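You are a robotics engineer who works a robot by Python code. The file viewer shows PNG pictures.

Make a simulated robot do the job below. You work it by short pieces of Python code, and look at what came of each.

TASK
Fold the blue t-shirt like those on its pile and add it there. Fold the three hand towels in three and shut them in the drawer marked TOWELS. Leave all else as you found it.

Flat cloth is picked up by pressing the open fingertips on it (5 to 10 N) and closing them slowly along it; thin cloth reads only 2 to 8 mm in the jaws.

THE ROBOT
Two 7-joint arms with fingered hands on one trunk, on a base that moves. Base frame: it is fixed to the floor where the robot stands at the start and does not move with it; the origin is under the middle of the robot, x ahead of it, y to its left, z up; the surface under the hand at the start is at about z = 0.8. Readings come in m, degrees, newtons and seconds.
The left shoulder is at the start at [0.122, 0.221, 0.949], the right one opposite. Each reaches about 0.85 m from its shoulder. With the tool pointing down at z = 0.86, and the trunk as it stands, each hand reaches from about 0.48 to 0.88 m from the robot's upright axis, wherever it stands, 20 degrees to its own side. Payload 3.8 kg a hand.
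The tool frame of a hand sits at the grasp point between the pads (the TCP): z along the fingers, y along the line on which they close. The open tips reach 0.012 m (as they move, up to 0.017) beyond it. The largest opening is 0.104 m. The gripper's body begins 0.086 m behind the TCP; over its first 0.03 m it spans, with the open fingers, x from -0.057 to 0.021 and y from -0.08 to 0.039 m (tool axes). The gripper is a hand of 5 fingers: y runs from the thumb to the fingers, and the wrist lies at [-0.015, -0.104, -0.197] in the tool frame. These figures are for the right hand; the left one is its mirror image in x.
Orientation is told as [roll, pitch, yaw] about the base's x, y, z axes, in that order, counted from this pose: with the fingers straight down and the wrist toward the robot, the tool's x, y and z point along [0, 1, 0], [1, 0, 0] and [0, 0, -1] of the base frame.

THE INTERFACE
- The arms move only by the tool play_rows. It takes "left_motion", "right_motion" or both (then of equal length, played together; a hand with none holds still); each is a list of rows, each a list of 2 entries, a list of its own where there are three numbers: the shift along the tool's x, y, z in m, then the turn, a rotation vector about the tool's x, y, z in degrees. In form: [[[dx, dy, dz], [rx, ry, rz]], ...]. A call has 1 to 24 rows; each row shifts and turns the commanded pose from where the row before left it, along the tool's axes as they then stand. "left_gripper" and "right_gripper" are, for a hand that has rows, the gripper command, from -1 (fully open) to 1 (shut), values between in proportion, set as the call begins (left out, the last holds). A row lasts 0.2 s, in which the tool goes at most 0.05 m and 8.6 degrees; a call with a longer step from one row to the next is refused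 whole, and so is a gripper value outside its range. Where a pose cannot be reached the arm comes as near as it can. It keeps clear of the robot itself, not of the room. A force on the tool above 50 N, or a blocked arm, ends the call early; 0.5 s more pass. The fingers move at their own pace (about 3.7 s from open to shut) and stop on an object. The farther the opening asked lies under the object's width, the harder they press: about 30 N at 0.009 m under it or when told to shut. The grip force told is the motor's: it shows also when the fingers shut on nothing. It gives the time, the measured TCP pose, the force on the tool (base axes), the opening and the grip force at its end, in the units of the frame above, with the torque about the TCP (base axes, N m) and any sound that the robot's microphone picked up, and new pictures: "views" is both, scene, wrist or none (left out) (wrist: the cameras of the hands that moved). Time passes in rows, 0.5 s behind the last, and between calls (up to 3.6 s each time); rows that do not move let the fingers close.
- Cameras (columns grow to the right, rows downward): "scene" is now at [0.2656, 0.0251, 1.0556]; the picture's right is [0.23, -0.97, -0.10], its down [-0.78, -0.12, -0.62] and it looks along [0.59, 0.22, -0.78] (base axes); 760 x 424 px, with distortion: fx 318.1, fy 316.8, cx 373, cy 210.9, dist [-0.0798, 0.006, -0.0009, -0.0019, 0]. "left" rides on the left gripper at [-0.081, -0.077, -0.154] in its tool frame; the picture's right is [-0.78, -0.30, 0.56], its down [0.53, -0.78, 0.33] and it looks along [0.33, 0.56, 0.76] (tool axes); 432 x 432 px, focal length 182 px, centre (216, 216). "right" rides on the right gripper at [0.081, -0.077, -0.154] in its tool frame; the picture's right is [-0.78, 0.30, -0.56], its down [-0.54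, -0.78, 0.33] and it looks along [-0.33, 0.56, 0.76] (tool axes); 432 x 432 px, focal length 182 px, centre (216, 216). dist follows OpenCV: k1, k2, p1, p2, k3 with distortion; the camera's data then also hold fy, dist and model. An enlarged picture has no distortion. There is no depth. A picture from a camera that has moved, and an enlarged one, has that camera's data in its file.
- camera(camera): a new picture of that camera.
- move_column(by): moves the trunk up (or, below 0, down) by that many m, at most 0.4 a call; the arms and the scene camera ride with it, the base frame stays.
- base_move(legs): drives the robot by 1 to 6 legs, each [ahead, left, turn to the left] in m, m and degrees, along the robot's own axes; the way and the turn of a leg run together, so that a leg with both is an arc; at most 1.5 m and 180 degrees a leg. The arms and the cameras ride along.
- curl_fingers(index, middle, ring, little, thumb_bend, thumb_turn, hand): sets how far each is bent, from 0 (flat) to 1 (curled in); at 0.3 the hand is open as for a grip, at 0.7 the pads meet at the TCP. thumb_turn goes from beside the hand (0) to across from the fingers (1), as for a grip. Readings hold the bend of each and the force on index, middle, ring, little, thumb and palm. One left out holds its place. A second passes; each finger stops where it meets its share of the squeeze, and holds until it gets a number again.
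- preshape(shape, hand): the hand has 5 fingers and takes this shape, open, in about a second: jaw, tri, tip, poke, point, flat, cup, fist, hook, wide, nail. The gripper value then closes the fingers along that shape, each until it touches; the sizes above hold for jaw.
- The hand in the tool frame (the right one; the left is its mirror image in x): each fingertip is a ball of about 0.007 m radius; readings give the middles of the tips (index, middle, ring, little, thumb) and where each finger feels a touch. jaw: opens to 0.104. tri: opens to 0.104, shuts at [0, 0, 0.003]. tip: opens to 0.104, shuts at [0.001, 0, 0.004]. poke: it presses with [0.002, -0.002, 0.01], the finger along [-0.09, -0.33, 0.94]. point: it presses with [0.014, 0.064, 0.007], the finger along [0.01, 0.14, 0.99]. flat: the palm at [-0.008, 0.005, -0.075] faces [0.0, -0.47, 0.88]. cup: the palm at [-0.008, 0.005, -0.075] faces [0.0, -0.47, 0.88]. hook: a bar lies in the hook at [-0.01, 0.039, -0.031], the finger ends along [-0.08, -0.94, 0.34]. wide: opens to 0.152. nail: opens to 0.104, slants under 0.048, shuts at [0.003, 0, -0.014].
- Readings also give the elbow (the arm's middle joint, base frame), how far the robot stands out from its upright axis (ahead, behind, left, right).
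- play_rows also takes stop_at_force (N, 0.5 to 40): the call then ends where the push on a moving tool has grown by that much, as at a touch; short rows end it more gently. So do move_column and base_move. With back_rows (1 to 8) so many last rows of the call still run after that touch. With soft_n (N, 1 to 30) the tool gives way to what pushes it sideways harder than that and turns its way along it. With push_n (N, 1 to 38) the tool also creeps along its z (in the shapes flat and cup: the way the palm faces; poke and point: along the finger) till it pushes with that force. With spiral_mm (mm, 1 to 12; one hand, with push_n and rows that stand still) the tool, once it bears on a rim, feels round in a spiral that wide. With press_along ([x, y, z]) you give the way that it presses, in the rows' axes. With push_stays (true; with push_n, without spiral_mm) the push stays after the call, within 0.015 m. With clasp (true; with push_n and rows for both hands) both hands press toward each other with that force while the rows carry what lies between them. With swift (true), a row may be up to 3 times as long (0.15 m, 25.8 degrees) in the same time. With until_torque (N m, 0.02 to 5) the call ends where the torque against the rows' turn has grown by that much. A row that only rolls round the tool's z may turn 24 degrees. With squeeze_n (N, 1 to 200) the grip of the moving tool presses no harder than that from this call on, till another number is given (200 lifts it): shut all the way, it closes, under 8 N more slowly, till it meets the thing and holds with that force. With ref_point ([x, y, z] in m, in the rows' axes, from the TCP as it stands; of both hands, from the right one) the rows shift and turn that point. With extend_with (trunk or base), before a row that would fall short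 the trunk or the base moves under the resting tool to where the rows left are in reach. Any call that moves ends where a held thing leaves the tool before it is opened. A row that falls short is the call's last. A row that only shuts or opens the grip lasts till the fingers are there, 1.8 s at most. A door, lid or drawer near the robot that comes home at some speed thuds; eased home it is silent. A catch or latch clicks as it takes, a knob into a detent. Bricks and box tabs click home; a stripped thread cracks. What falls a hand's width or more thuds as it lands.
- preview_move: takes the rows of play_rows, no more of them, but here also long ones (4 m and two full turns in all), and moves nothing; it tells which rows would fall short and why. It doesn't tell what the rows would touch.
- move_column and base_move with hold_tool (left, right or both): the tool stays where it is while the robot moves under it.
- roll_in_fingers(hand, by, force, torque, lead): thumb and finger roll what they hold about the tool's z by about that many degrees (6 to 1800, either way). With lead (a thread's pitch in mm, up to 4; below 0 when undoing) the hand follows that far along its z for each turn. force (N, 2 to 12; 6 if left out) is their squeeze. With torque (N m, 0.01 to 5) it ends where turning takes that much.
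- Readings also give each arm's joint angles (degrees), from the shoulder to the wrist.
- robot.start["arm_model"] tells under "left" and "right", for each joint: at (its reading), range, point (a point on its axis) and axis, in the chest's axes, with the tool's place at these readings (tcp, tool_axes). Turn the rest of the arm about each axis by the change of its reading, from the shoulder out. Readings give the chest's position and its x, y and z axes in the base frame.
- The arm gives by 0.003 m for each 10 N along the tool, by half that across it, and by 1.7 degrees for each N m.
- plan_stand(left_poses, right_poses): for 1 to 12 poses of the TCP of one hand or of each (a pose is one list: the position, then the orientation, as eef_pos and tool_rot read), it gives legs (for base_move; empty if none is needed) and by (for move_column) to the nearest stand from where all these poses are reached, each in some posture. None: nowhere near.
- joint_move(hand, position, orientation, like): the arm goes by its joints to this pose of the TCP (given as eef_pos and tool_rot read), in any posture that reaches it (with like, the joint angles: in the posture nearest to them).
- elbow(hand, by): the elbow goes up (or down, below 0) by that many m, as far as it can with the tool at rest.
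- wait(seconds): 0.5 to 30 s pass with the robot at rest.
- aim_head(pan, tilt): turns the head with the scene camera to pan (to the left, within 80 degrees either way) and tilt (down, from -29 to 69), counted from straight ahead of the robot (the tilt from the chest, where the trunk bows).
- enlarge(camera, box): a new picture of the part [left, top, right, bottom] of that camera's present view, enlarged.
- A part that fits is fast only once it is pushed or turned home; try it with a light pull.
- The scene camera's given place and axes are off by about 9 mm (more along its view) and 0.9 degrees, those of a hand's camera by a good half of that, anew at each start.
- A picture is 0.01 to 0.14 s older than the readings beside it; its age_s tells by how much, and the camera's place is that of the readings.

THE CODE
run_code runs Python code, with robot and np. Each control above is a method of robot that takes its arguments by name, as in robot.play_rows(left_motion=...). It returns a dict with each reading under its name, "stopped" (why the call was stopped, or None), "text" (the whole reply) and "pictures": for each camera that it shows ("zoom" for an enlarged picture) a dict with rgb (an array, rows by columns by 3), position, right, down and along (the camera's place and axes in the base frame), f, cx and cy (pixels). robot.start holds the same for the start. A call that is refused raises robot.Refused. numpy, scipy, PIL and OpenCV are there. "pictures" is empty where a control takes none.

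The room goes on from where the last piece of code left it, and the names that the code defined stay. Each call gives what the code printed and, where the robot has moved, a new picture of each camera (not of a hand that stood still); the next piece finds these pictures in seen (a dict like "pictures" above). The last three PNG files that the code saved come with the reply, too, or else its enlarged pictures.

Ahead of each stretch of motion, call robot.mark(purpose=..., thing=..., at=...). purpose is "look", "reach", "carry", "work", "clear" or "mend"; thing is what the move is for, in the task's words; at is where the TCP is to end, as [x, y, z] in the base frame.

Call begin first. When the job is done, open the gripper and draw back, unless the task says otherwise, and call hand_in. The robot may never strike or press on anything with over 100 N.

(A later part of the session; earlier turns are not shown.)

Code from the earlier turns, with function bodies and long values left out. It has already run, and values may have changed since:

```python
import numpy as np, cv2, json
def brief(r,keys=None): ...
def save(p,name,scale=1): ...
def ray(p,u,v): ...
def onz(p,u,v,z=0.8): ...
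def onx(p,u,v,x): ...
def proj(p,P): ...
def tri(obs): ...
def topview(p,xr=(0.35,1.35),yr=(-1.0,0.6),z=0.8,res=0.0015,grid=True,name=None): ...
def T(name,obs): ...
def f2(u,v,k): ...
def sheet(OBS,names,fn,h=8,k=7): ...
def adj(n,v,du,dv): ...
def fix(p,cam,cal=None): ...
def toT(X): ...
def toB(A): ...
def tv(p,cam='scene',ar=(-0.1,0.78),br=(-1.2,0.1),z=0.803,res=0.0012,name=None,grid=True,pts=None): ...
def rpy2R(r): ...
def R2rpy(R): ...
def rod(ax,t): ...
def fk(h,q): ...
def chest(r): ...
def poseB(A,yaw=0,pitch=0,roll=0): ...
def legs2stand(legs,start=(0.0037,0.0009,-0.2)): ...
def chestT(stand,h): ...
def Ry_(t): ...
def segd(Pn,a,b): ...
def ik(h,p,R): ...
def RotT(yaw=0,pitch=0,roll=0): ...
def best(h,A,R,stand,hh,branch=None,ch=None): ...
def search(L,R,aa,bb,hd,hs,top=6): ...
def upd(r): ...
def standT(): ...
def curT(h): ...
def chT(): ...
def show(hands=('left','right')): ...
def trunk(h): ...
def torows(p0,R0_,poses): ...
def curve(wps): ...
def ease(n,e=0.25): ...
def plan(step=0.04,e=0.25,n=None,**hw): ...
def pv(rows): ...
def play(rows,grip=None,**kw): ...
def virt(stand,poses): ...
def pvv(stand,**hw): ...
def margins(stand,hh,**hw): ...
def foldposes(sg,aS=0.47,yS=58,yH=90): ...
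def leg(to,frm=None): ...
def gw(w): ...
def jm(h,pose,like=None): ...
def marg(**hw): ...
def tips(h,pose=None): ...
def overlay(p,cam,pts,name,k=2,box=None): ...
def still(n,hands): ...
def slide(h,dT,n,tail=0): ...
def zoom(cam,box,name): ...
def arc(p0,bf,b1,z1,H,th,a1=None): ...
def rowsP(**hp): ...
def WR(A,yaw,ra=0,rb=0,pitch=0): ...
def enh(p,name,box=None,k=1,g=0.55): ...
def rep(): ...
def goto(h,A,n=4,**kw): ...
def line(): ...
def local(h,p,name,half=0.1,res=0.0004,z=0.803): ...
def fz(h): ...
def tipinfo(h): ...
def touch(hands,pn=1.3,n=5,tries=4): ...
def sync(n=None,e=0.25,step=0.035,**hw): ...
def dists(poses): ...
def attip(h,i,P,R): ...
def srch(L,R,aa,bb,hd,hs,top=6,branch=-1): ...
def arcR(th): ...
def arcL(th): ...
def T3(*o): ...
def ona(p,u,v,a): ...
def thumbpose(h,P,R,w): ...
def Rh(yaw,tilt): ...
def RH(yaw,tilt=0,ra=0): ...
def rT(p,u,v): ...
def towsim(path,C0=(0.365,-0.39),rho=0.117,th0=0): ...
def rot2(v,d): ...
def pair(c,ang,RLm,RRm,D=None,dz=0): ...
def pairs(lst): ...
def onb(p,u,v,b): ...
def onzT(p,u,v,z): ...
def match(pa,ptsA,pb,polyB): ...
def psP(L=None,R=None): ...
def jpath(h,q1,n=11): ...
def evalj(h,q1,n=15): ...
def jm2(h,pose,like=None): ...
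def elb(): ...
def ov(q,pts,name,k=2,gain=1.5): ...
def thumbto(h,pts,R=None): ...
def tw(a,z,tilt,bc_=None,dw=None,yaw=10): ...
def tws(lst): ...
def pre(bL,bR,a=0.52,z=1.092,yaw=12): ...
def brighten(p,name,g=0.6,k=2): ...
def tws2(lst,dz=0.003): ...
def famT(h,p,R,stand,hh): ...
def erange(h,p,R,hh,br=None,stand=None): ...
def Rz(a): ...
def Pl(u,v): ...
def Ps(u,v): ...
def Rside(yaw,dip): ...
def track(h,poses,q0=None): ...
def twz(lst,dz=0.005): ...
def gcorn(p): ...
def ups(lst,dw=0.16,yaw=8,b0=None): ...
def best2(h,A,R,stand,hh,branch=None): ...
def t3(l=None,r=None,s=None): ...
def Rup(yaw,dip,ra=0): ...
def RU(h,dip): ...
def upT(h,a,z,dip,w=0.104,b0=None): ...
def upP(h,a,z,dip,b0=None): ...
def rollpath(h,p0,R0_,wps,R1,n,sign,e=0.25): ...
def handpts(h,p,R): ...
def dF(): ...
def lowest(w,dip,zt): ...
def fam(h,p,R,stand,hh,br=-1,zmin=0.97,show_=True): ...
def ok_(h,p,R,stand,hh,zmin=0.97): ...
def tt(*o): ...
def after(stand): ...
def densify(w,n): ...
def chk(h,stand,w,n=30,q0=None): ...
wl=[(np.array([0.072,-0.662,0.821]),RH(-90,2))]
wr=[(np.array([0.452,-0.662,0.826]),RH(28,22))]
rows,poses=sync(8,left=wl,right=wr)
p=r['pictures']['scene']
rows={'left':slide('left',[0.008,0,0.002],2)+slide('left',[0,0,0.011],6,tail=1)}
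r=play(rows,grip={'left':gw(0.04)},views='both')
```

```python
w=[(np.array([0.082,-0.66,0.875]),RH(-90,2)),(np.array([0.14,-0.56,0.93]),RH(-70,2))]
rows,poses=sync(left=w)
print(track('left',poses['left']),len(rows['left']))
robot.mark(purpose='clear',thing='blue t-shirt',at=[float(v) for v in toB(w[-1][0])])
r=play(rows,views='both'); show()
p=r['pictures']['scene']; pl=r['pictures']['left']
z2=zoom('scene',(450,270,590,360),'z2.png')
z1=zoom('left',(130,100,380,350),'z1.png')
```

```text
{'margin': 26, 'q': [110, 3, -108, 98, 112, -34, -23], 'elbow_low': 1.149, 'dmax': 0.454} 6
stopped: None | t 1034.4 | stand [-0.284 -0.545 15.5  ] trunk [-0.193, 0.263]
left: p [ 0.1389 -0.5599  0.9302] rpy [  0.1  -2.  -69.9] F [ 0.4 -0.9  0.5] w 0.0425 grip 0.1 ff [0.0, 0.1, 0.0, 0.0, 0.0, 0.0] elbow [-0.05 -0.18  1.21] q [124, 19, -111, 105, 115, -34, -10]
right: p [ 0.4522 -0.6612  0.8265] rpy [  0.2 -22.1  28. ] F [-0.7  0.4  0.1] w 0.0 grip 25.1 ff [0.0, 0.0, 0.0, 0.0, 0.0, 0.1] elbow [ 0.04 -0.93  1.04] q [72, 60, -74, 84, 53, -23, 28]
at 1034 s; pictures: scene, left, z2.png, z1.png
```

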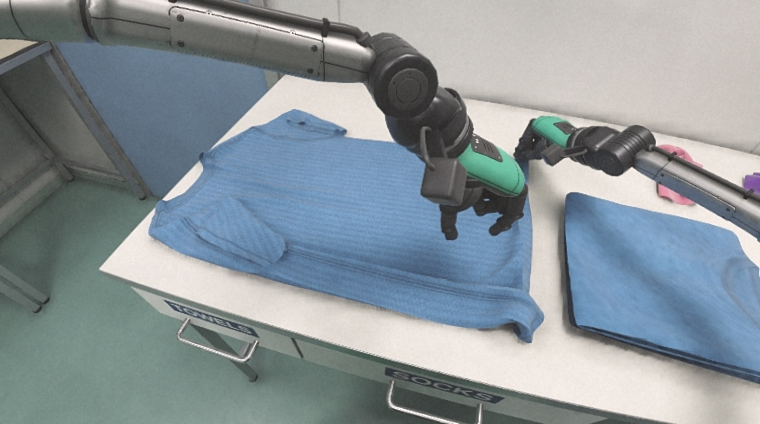

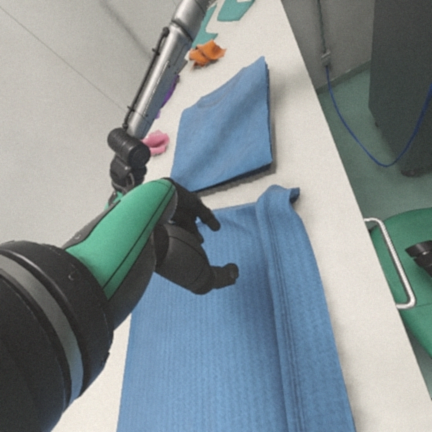

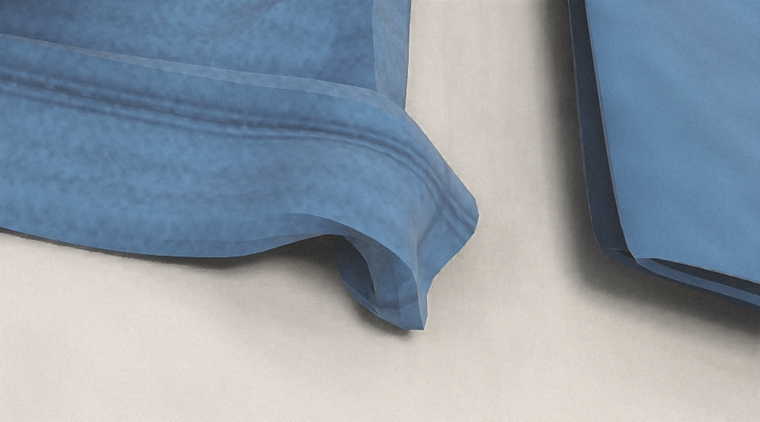

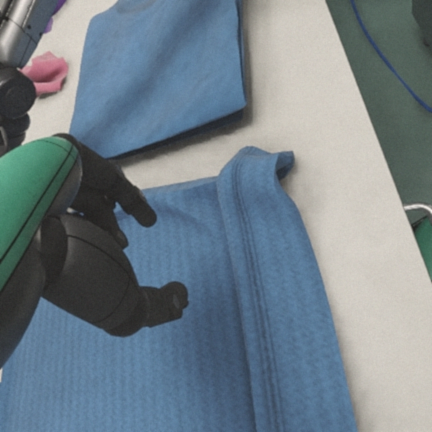

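```python
tv(p,name='tv.png',br=(-1.15,0.1),ar=(-0.05,0.6),res=0.001)
tv(pl,cam='left',name='tvl.png',br=(-1.15,-0.4),ar=(-0.05,0.5),res=0.0007)
z3=zoom('left',(240,165,320,245),'z3.png')
```

```text
at 1034 s; pictures: tv.png, tvl.png, z3.png
```

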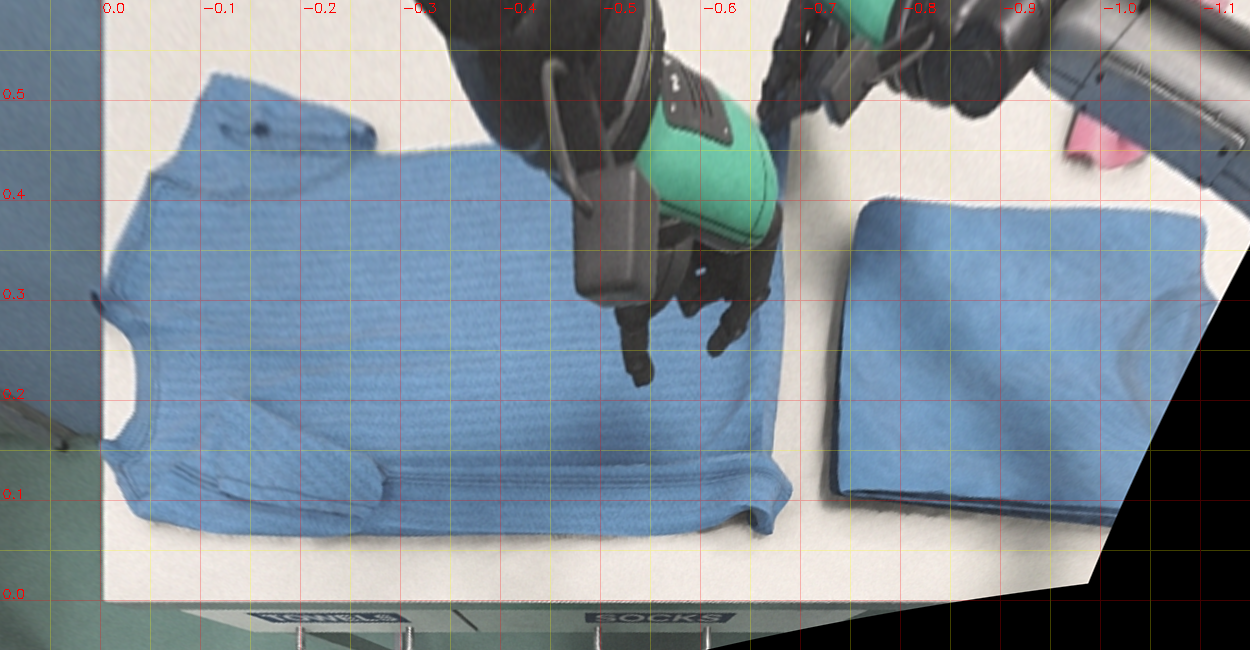

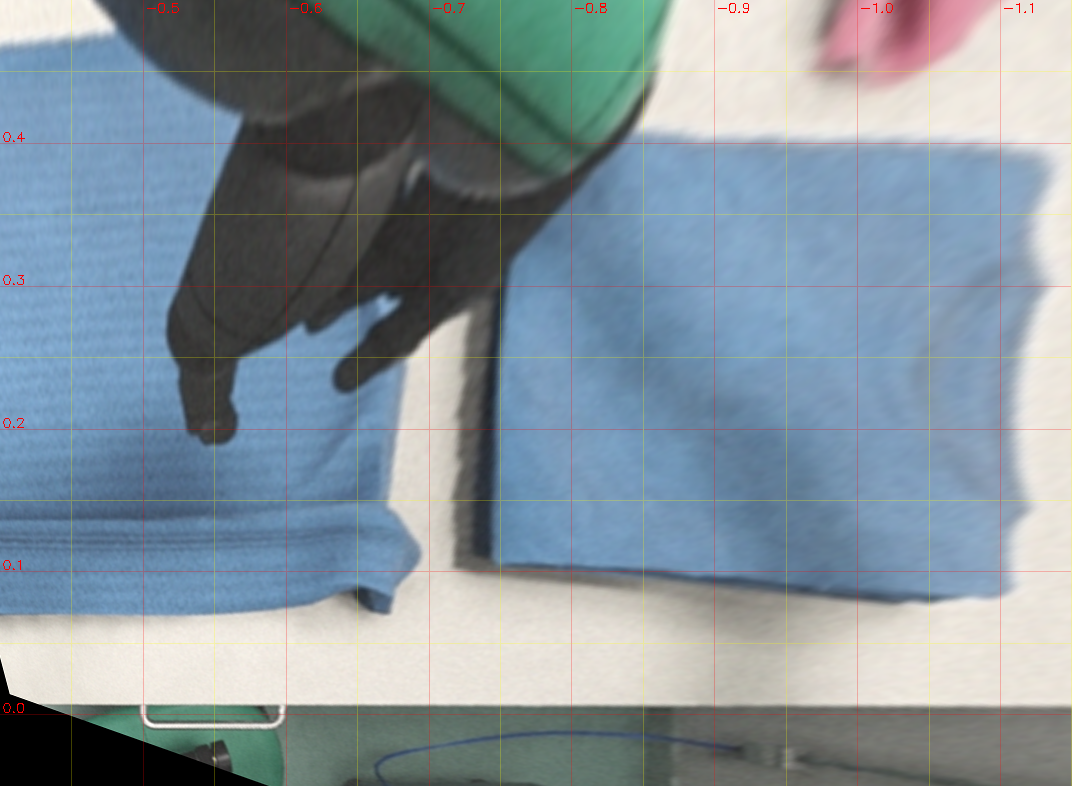

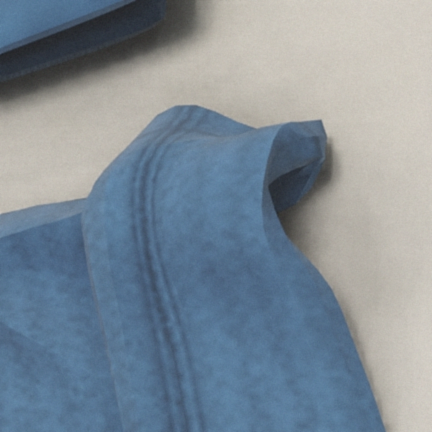

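```python
to=(-0.258,-0.41,0)
print(leg(to), np.round(after(to)['left'][0],3))
robot.mark(purpose='reach',thing='blue t-shirt',at=[float(v) for v in toB([0.497,-0.15,0.812])])
r=upd(robot.base_move(legs=[leg(to)],hold_tool='right')); show()
p=r['pictures']['scene']; tv(p,name='tv.png',br=(-1.15,0.1),ar=(-0.05,0.6),res=0.001)
```

```text
[0.0442, 0.1304, -15.5] [ 0.146 -0.538  0.93 ]
stopped: None | t 1037.8 | stand [-0.263 -0.41   0.4  ] trunk [-0.194, 0.263]
left: p [ 0.1456 -0.5362  0.9303] rpy [  0.2  -1.9 -85. ] F [ 0.4 -0.6  0.4] w 0.0425 grip 0.0 ff [0.1, 0.1, 0.0, 0.0, 0.0, 0.0] elbow [ 0.06 -0.12  1.22] q [124, 19, -111, 105, 115, -34, -10]
right: p [ 0.4516 -0.6558  0.8262] rpy [ -0.2 -21.9  28.5] F [-0.9  0.4  0.3] w 0.0 grip 24.7 ff [0.0, 0.1, 0.1, 0.0, 0.0, 0.0] elbow [-0.   -0.83  1.03] q [76, 49, -75, 70, 95, -23, -22]
at 1038 s; pictures: scene, right, left, tv.png
```

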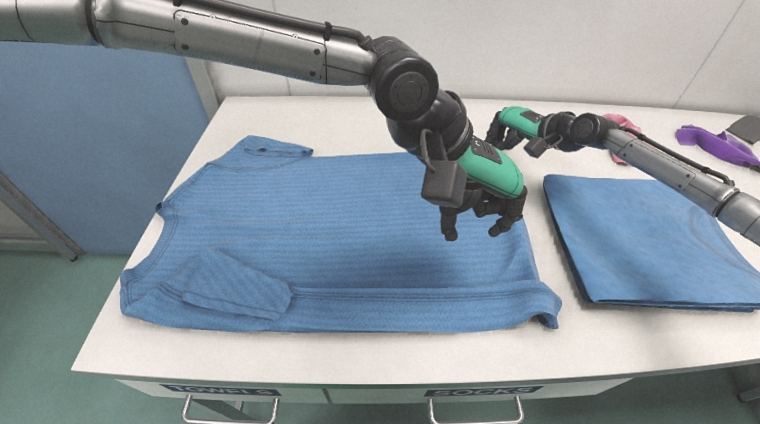

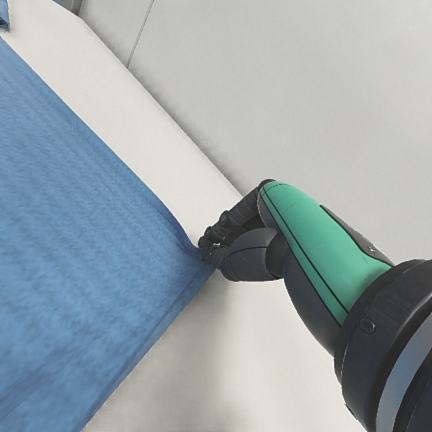

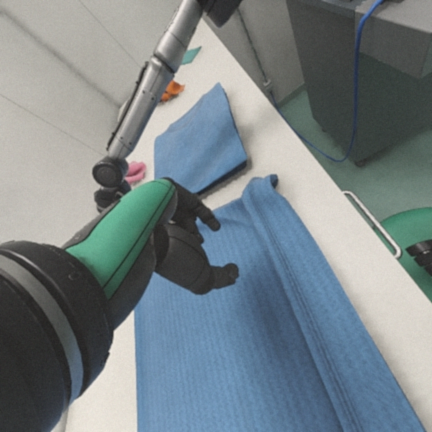

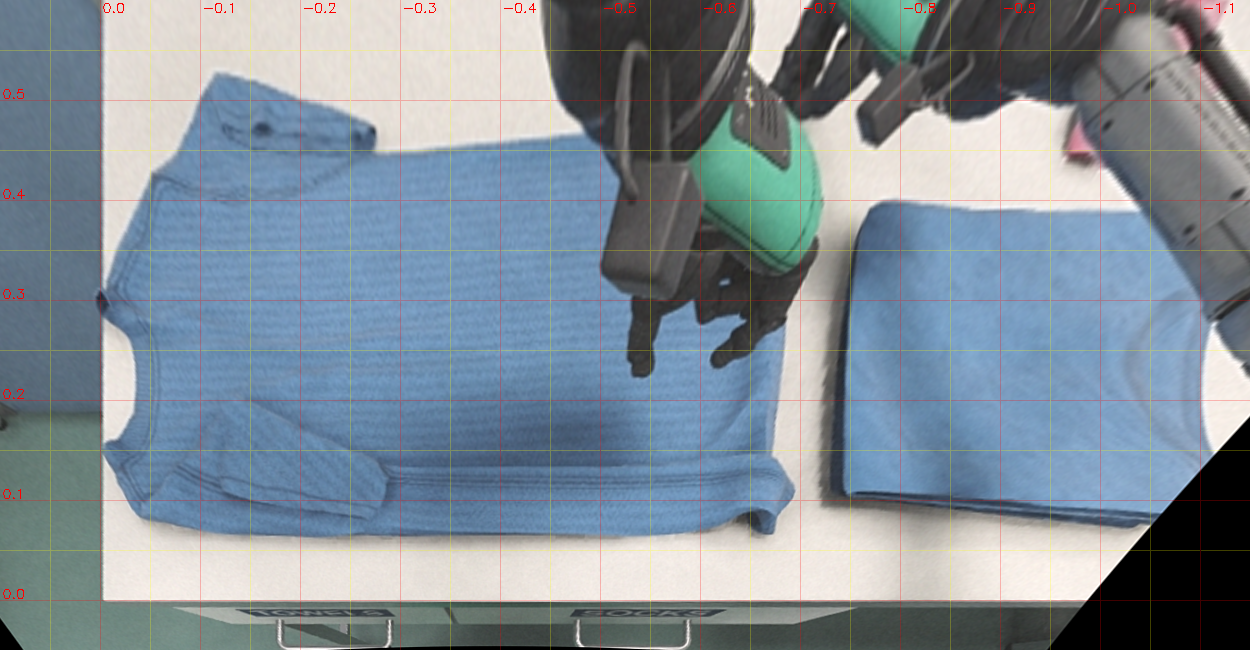

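```python
w=[(np.array([0.33,-0.33,0.93]),RH(-45,0)),(np.array([0.485,-0.165,0.875]),RH(-5,0)),(np.array([0.498,-0.152,0.838]),RH(0,0))]
rows,poses=sync(left=w,step=0.04)
print(track('left',poses['left']),len(rows['left']))
print(pv(rows)['text'][:300])
print(ok_('left',[0.498,-0.152,0.811],RH(0,0),tuple(standT()),0.13))
z1=zoom('scene',(220,115,340,185),'z1.png')
```

```text
{'margin': 20, 'q': [125, 35, -127, 80, 111, -36, 6], 'elbow_low': 1.114, 'dmax': 0.605} 16
every row is in reach
left fingertips at the last pose, as now bent (base frame): [[0.936, 0.145, 0.833], [0.904, 0.148, 0.884], [0.898, 0.163, 0.893], [0.895, 0.174, 0.899], [0.882, 0.135, 0.834]]
(15, 0.61, [73, 4, 1, 34, 4, -60, -5], [0.07, -0.16, 1.0])
at 1038 s; pictures: scene, z1.png
```

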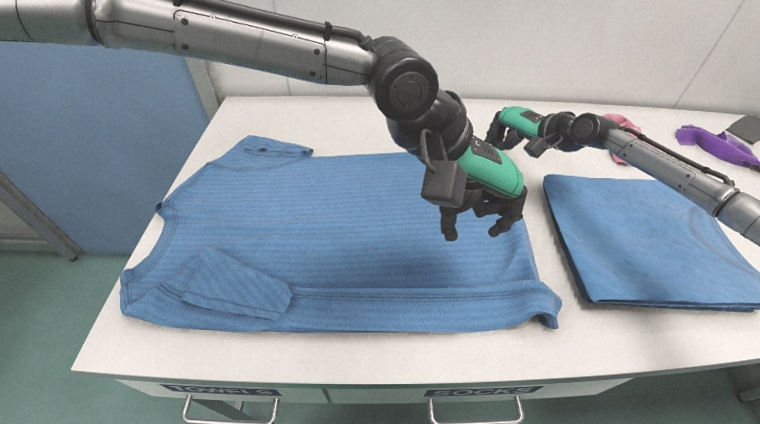

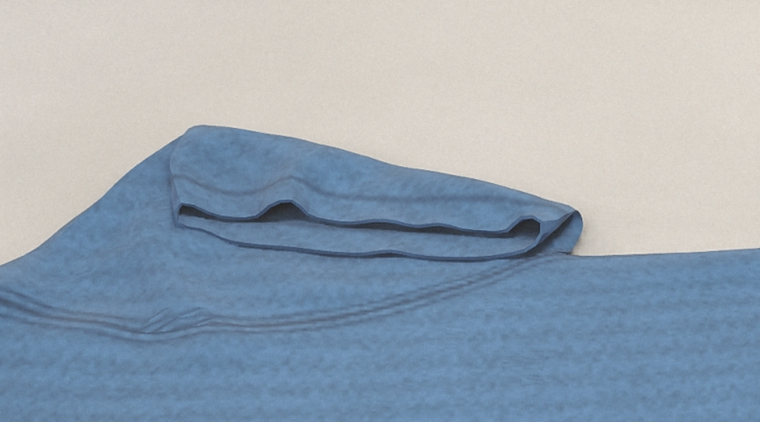

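```python
w=[(np.array([0.33,-0.34,0.93]),RH(-45,0)),(np.array([0.483,-0.177,0.875]),RH(-7,0)),(np.array([0.495,-0.165,0.836]),RH(-4,0))]
rows,poses=sync(left=w,step=0.04)
r=play(rows,views='both'); show()
p=r['pictures']['scene']; pl=r['pictures']['left']
print(np.round(tips('left')[[0,4]],3))
z1=zoom('left',(150,160,330,340),'z1.png')
tv(pl,cam='left',name='tvl.png',br=(-0.35,0.0),ar=(0.33,0.6),res=0.0005,z=0.806,pts=[tips('left')[0],tips('left')[4]])
```

```text
stopped: None | t 1041.5 | stand [-0.263 -0.41   0.4  ] trunk [-0.194, 0.263]
left: p [ 0.495  -0.1649  0.8357] rpy [ 0.   0.2 -4.1] F [ 0.3 -0.6  1. ] w 0.0425 grip 0.1 ff [0.0, 0.1, 0.0, 0.0, 0.0, 0.1] elbow [ 0.08 -0.1   1.11] q [104, 22, -122, 40, 108, -37, 13]
right: p [ 0.4521 -0.6556  0.826 ] rpy [ -0.3 -21.9  28.5] F [-0.9  0.4  0.2] w 0.0 grip 24.8 ff [0.0, 0.0, 0.0, 0.0, 0.0, 0.0] elbow [-0.   -0.83  1.03] q [76, 49, -75, 70, 95, -23, -22]
[[ 0.521 -0.166  0.832]
 [ 0.468 -0.164  0.833]]
at 1041 s; pictures: scene, left, z1.png, tvl.png
```

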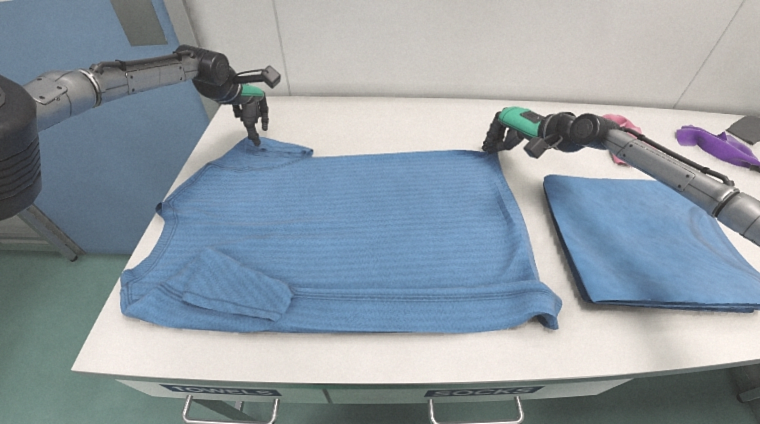

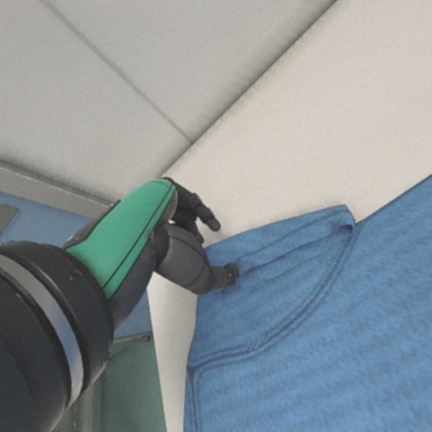

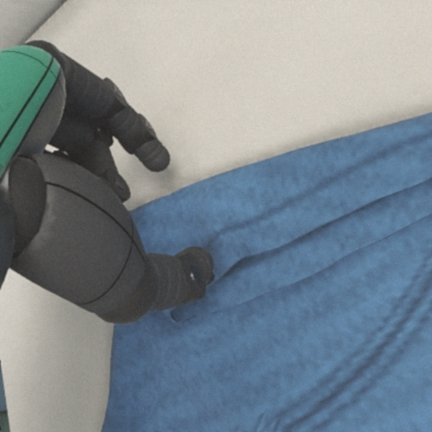

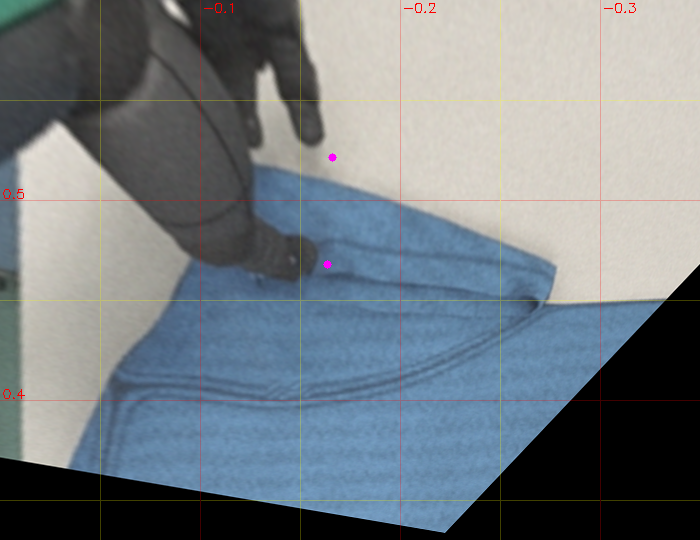

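```python
f0=fz('left')
rows,poses=sync(5,left=[(np.array([0.499,-0.165,0.816]),RH(-4,-2))])
rows['left']+=still(2,['left'])['left']
r=play(rows,views='wrist'); show(['left']); print(f0,fz('left'))
print(np.round(tips('left')[[0,4]],4))
z1=zoom('left',(170,190,290,310),'z1.png')
z2=zoom('scene',(225,110,325,170),'z2.png')
```

```text
stopped: None | t 1043.0 | stand [-0.263 -0.41   0.4  ] trunk [-0.194, 0.263]
left: p [ 0.4986 -0.1653  0.8163] rpy [ 0.2  2.  -4. ] F [ 0.3 -0.7  2. ] w 0.0426 grip 0.2 ff [0.1, 0.1, 0.1, 0.1, 0.0, 0.0] elbow [ 0.08 -0.12  1.09] q [98, 18, -118, 29, 111, -40, 6]
1.0 2.0
[[ 0.5248 -0.1666  0.8113]
 [ 0.4714 -0.164   0.8144]]
at 1043 s; pictures: scene, left, z1.png, z2.png
```

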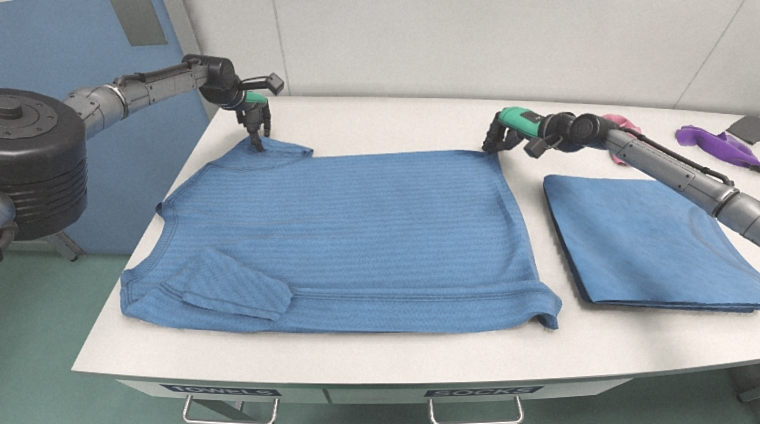

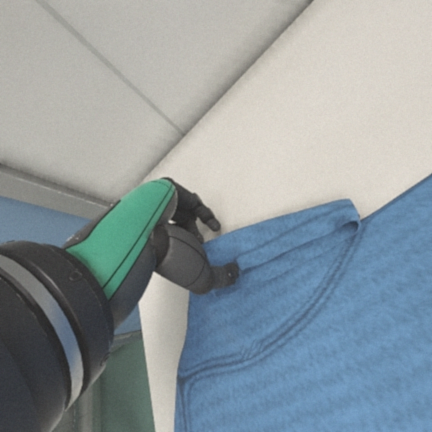

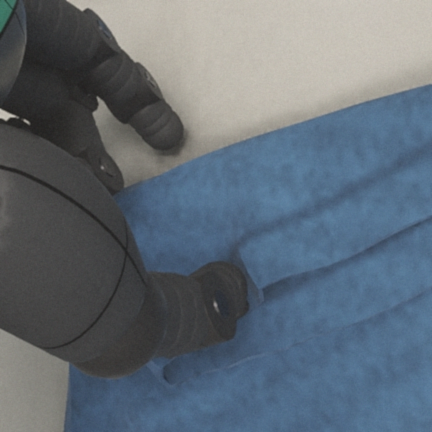

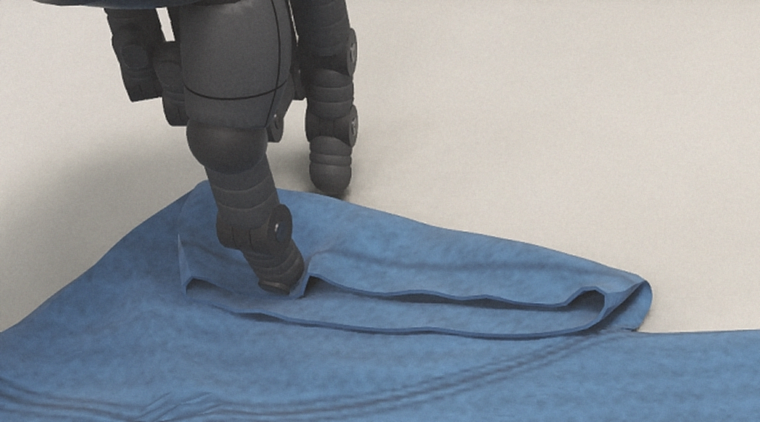

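```python
rows={'left':slide('left',[0,0,-0.0015],1,tail=13)}
r=play(rows,grip={'left':1},squeeze_n=25,views='wrist'); show(['left'])
z1=zoom('left',(170,190,290,310),'z1.png')
z2=zoom('scene',(225,110,325,170),'z2.png')
```

```text
stopped: None | t 1046.3 | stand [-0.263 -0.41   0.4  ] trunk [-0.194, 0.263]
left: p [ 0.4993 -0.1659  0.8168] rpy [ 0.2  1.9 -4.1] F [-0.3 -1.1  5.1] w 0.0 grip 25.2 ff [0.1, 0.0, 0.1, 0.0, 0.0, 0.1] elbow [ 0.08 -0.13  1.09] q [98, 17, -118, 28, 111, -40, 6]
at 1046 s; pictures: scene, left, z1.png, z2.png
```

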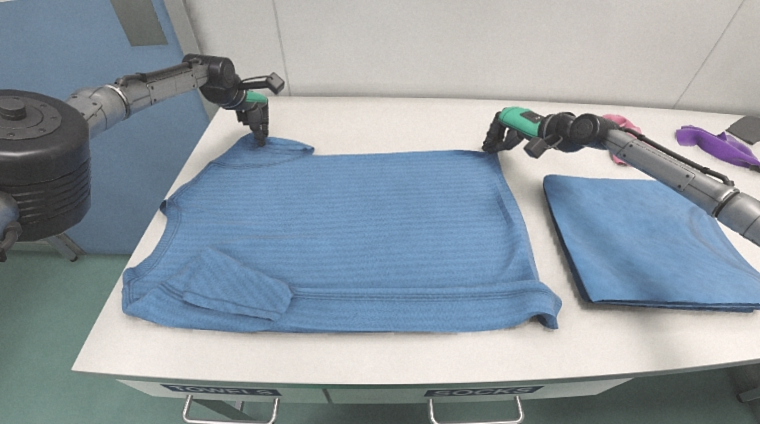

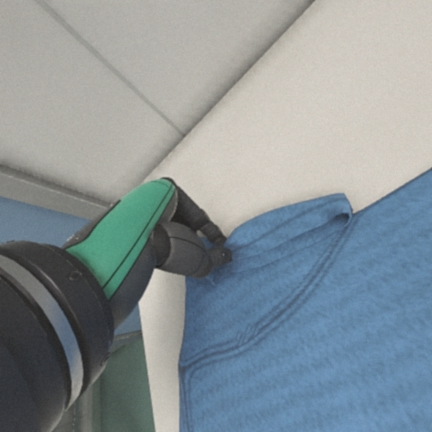

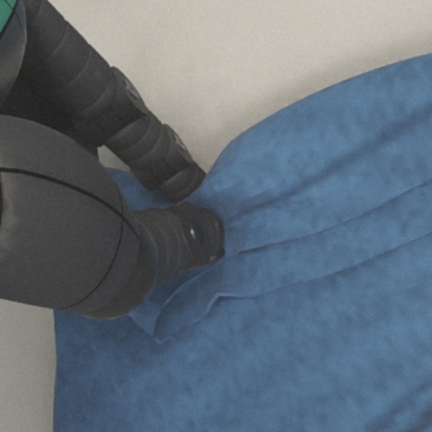

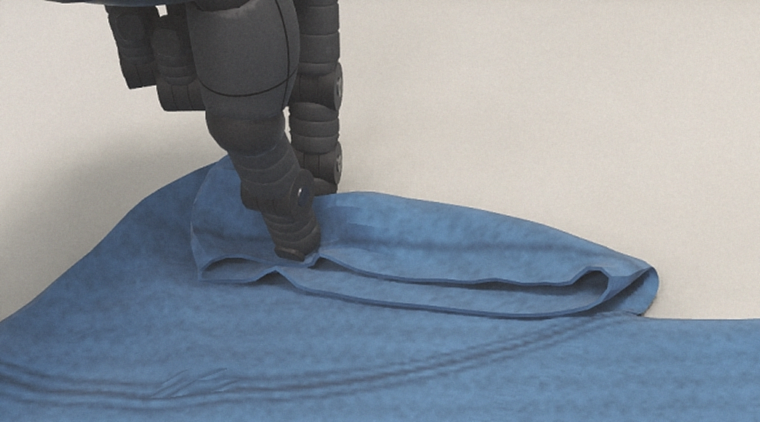

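```python
robot.mark(purpose='work',thing='blue t-shirt',at=[float(v) for v in toB([0.235,-0.165,0.828])])
wl=[(np.array([0.497,-0.165,0.832]),RH(-4,-2)),(np.array([0.482,-0.162,0.858]),RH(-4,0))]
wr=[(np.array([0.451,-0.658,0.836]),RH(28,22)),(np.array([0.443,-0.661,0.853]),RH(28,22))]
rows,poses=sync(5,left=wl,right=wr)
r=play(rows,views='both'); show()
z2=zoom('scene',(200,95,360,185),'z2.png')
```

```text
stopped: None | t 1048.0 | stand [-0.263 -0.41   0.4  ] trunk [-0.194, 0.263]
left: p [ 0.4828 -0.161   0.8557] rpy [-0.2  0.  -3.9] F [ 0.6 -0.7  0.7] w 0.0 grip 25.2 ff [0.1, 0.1, 0.1, 0.0, 0.1, 0.1] elbow [ 0.07 -0.08  1.13] q [108, 27, -122, 50, 103, -38, 19]
right: p [ 0.4436 -0.6603  0.8528] rpy [  0.1 -22.   27.9] F [-0.5  0.6 -0.1] w 0.0 grip 25.1 ff [0.1, 0.0, 0.1, 0.1, 0.0, 0.0] elbow [-0.01 -0.84  1.04] q [78, 53, -76, 75, 92, -25, -16]
at 1049 s; pictures: scene, right, left, z2.png
```

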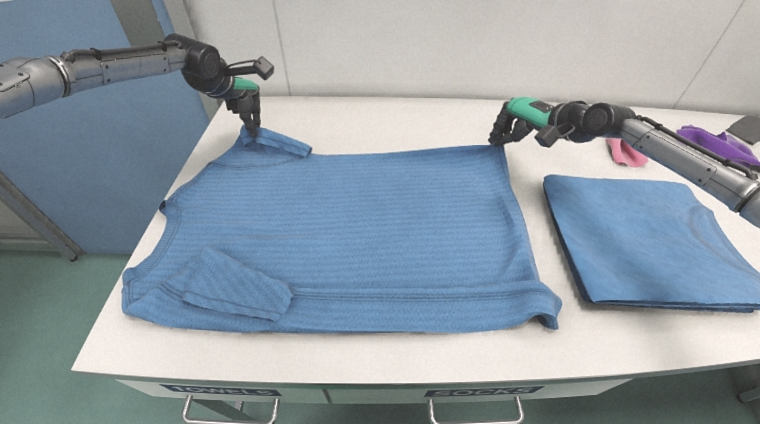

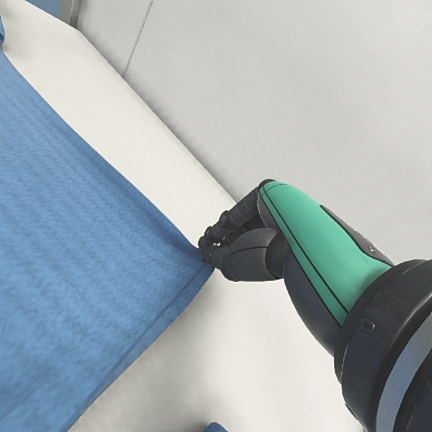

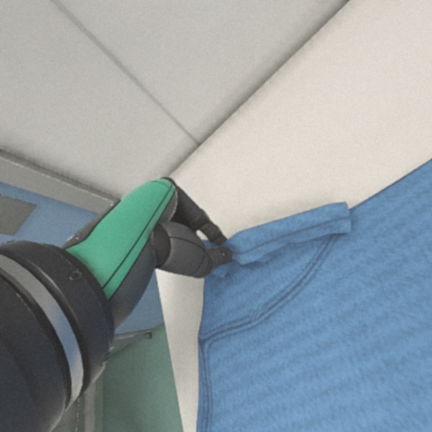

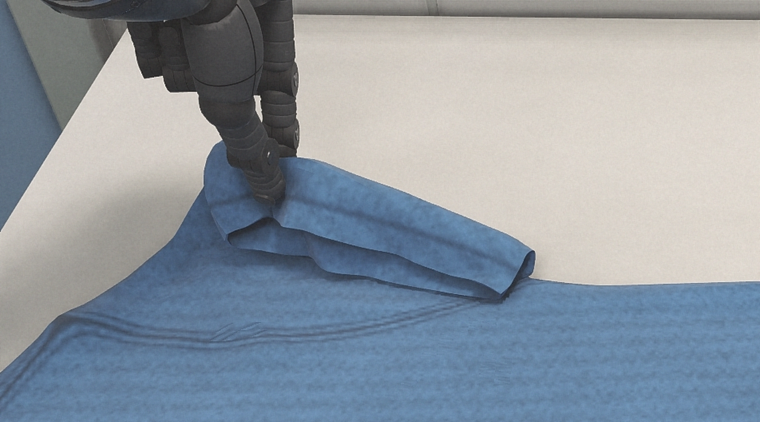

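```python
wl=[(np.array([0.43,-0.159,0.908]),RH(-5,0)),(np.array([0.355,-0.158,0.928]),RH(-7,0)),(np.array([0.285,-0.158,0.908]),RH(-9,0)),(np.array([0.245,-0.158,0.868]),RH(-10,2))]
wr=[(np.array([0.408,-0.663,0.882]),RH(28,20)),(np.array([0.357,-0.664,0.892]),RH(28,18)),(np.array([0.31,-0.664,0.878]),RH(28,16)),(np.array([0.283,-0.664,0.853]),RH(28,15))]
rows,poses=sync(left=wl,right=wr,step=0.022)
for h in poses: print(h,track(h,poses[h]))
print(len(rows['left']),pv(rows)['text'][:100])
```

```text
left {'margin': -10, 'q': [151, 62, -157, 122, 60, -35, 62], 'elbow_low': 1.146, 'dmax': 0.582}
right {'margin': 30, 'q': [43, 75, -43, 114, 66, -35, 10], 'elbow_low': 1.041, 'dmax': 0.525}
13 every row is in reach
left fingertips at the last pose, as now bent (base frame): [[0.666, 0.088, 0.
at 1050 s; pictures: scene
```

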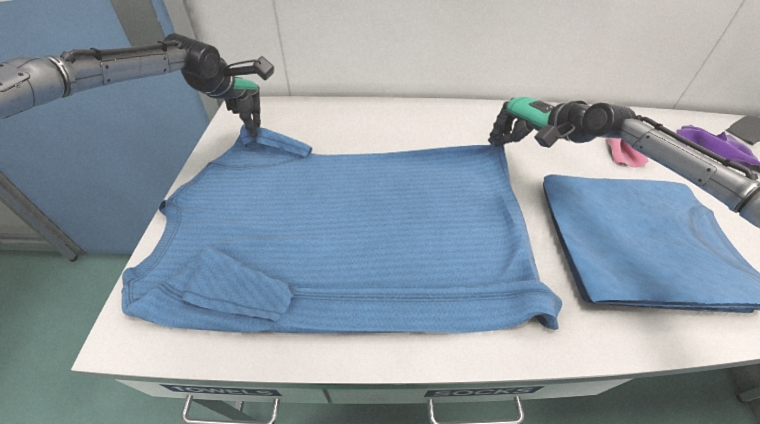

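```python
rows,poses=sync(left=wl[:3],right=wr[:3],step=0.022)
r=play(rows,views='both'); show()
p=r['pictures']['scene']; save(p,'s.png',2)
```

```text
stopped: None | t 1052.5 | stand [-0.263 -0.41   0.4  ] trunk [-0.194, 0.263]
left: p [ 0.2842 -0.158   0.9078] rpy [ 0.2 -0.1 -8.7] F [ 0.6 -0.6  0.5] w 0.0 grip 24.7 ff [0.0, 0.0, 0.1, 0.0, 0.0, 0.0] elbow [-0.07  0.07  1.16] q [127, 67, -122, 114, 71, -51, 46]
right: p [ 0.3096 -0.6648  0.8783] rpy [ -0.  -15.6  27.9] F [-0.4  0.9  0.1] w 0.0 grip 25.1 ff [0.0, 0.0, 0.0, 0.0, 0.1, 0.0] elbow [-0.11 -0.91  1.08] q [78, 76, -77, 110, 73, -32, 11]
at 1053 s; pictures: scene, right, left, s.png
```

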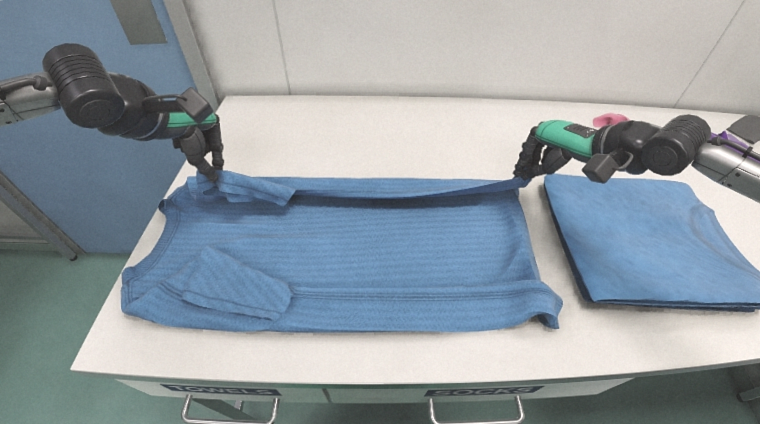

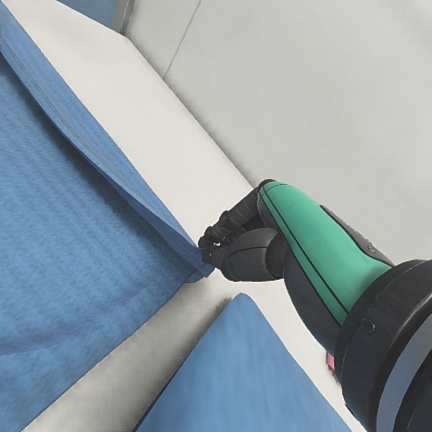

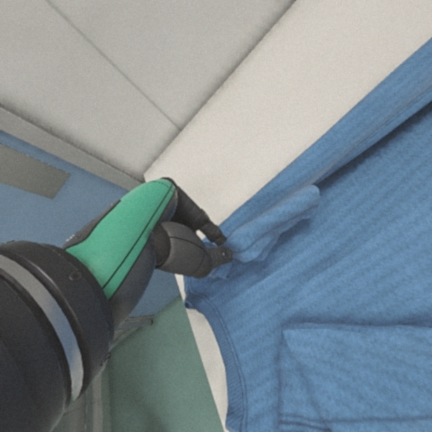

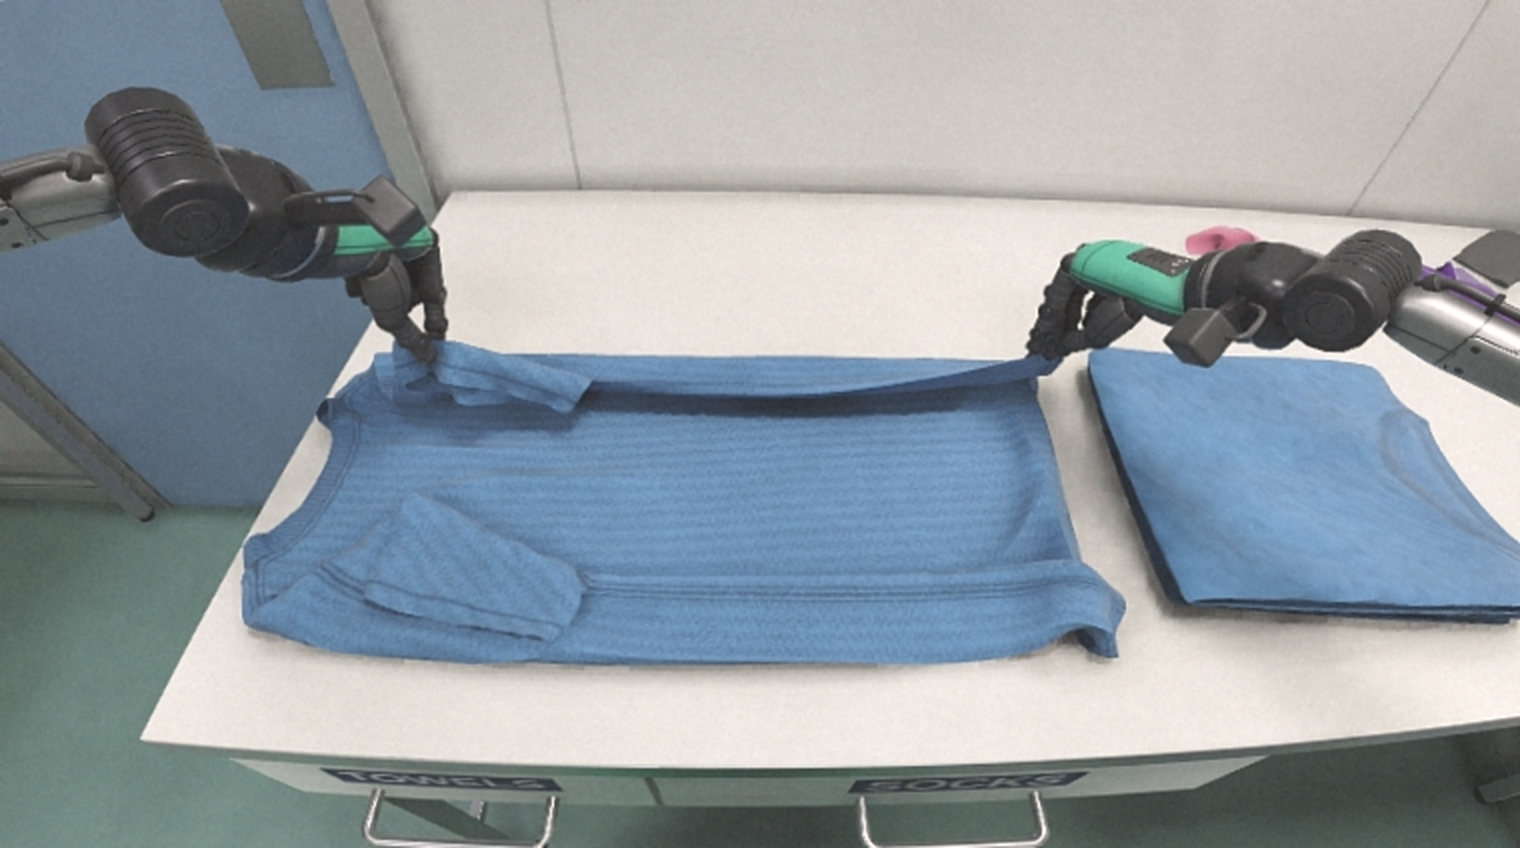

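```python
wl=[(np.array([0.25,-0.158,0.868]),RH(-10,2)),(np.array([0.226,-0.158,0.838]),RH(-10,3))]
wr=[(np.array([0.285,-0.664,0.855]),RH(28,15)),(np.array([0.27,-0.664,0.832]),RH(28,14))]
rows,poses=sync(left=wl,right=wr,step=0.018)
r=play(rows,views='both'); show()
p=r['pictures']['scene']; pl=r['pictures']['left']; pr=r['pictures']['right']; save(p,'s.png',2)
tv(p,name='tv.png',br=(-1.15,0.1),ar=(-0.05,0.6),res=0.001,z=0.81)
```

```text
stopped: None | t 1055.6 | stand [-0.263 -0.41   0.4  ] trunk [-0.194, 0.263]
left: p [ 0.2263 -0.1583  0.8383] rpy [  0.   -2.9 -10.2] F [ 0.6 -0.4  0.8] w 0.0 grip 25.4 ff [0.0, 0.0, 0.0, 0.0, 0.0, 0.0] elbow [-0.12  0.09  1.12] q [119, 77, -125, 126, 50, -46, 56]
right: p [ 0.2709 -0.6636  0.8312] rpy [  0.2 -14.4  28.2] F [-0.3  0.8  0. ] w 0.0 grip 24.6 ff [0.1, 0.0, 0.0, 0.1, 0.0, 0.0] elbow [-0.13 -0.91  1.08] q [72, 80, -80, 115, 64, -26, 18]
at 1056 s; pictures: scene, right, left, s.png, tv.png
```

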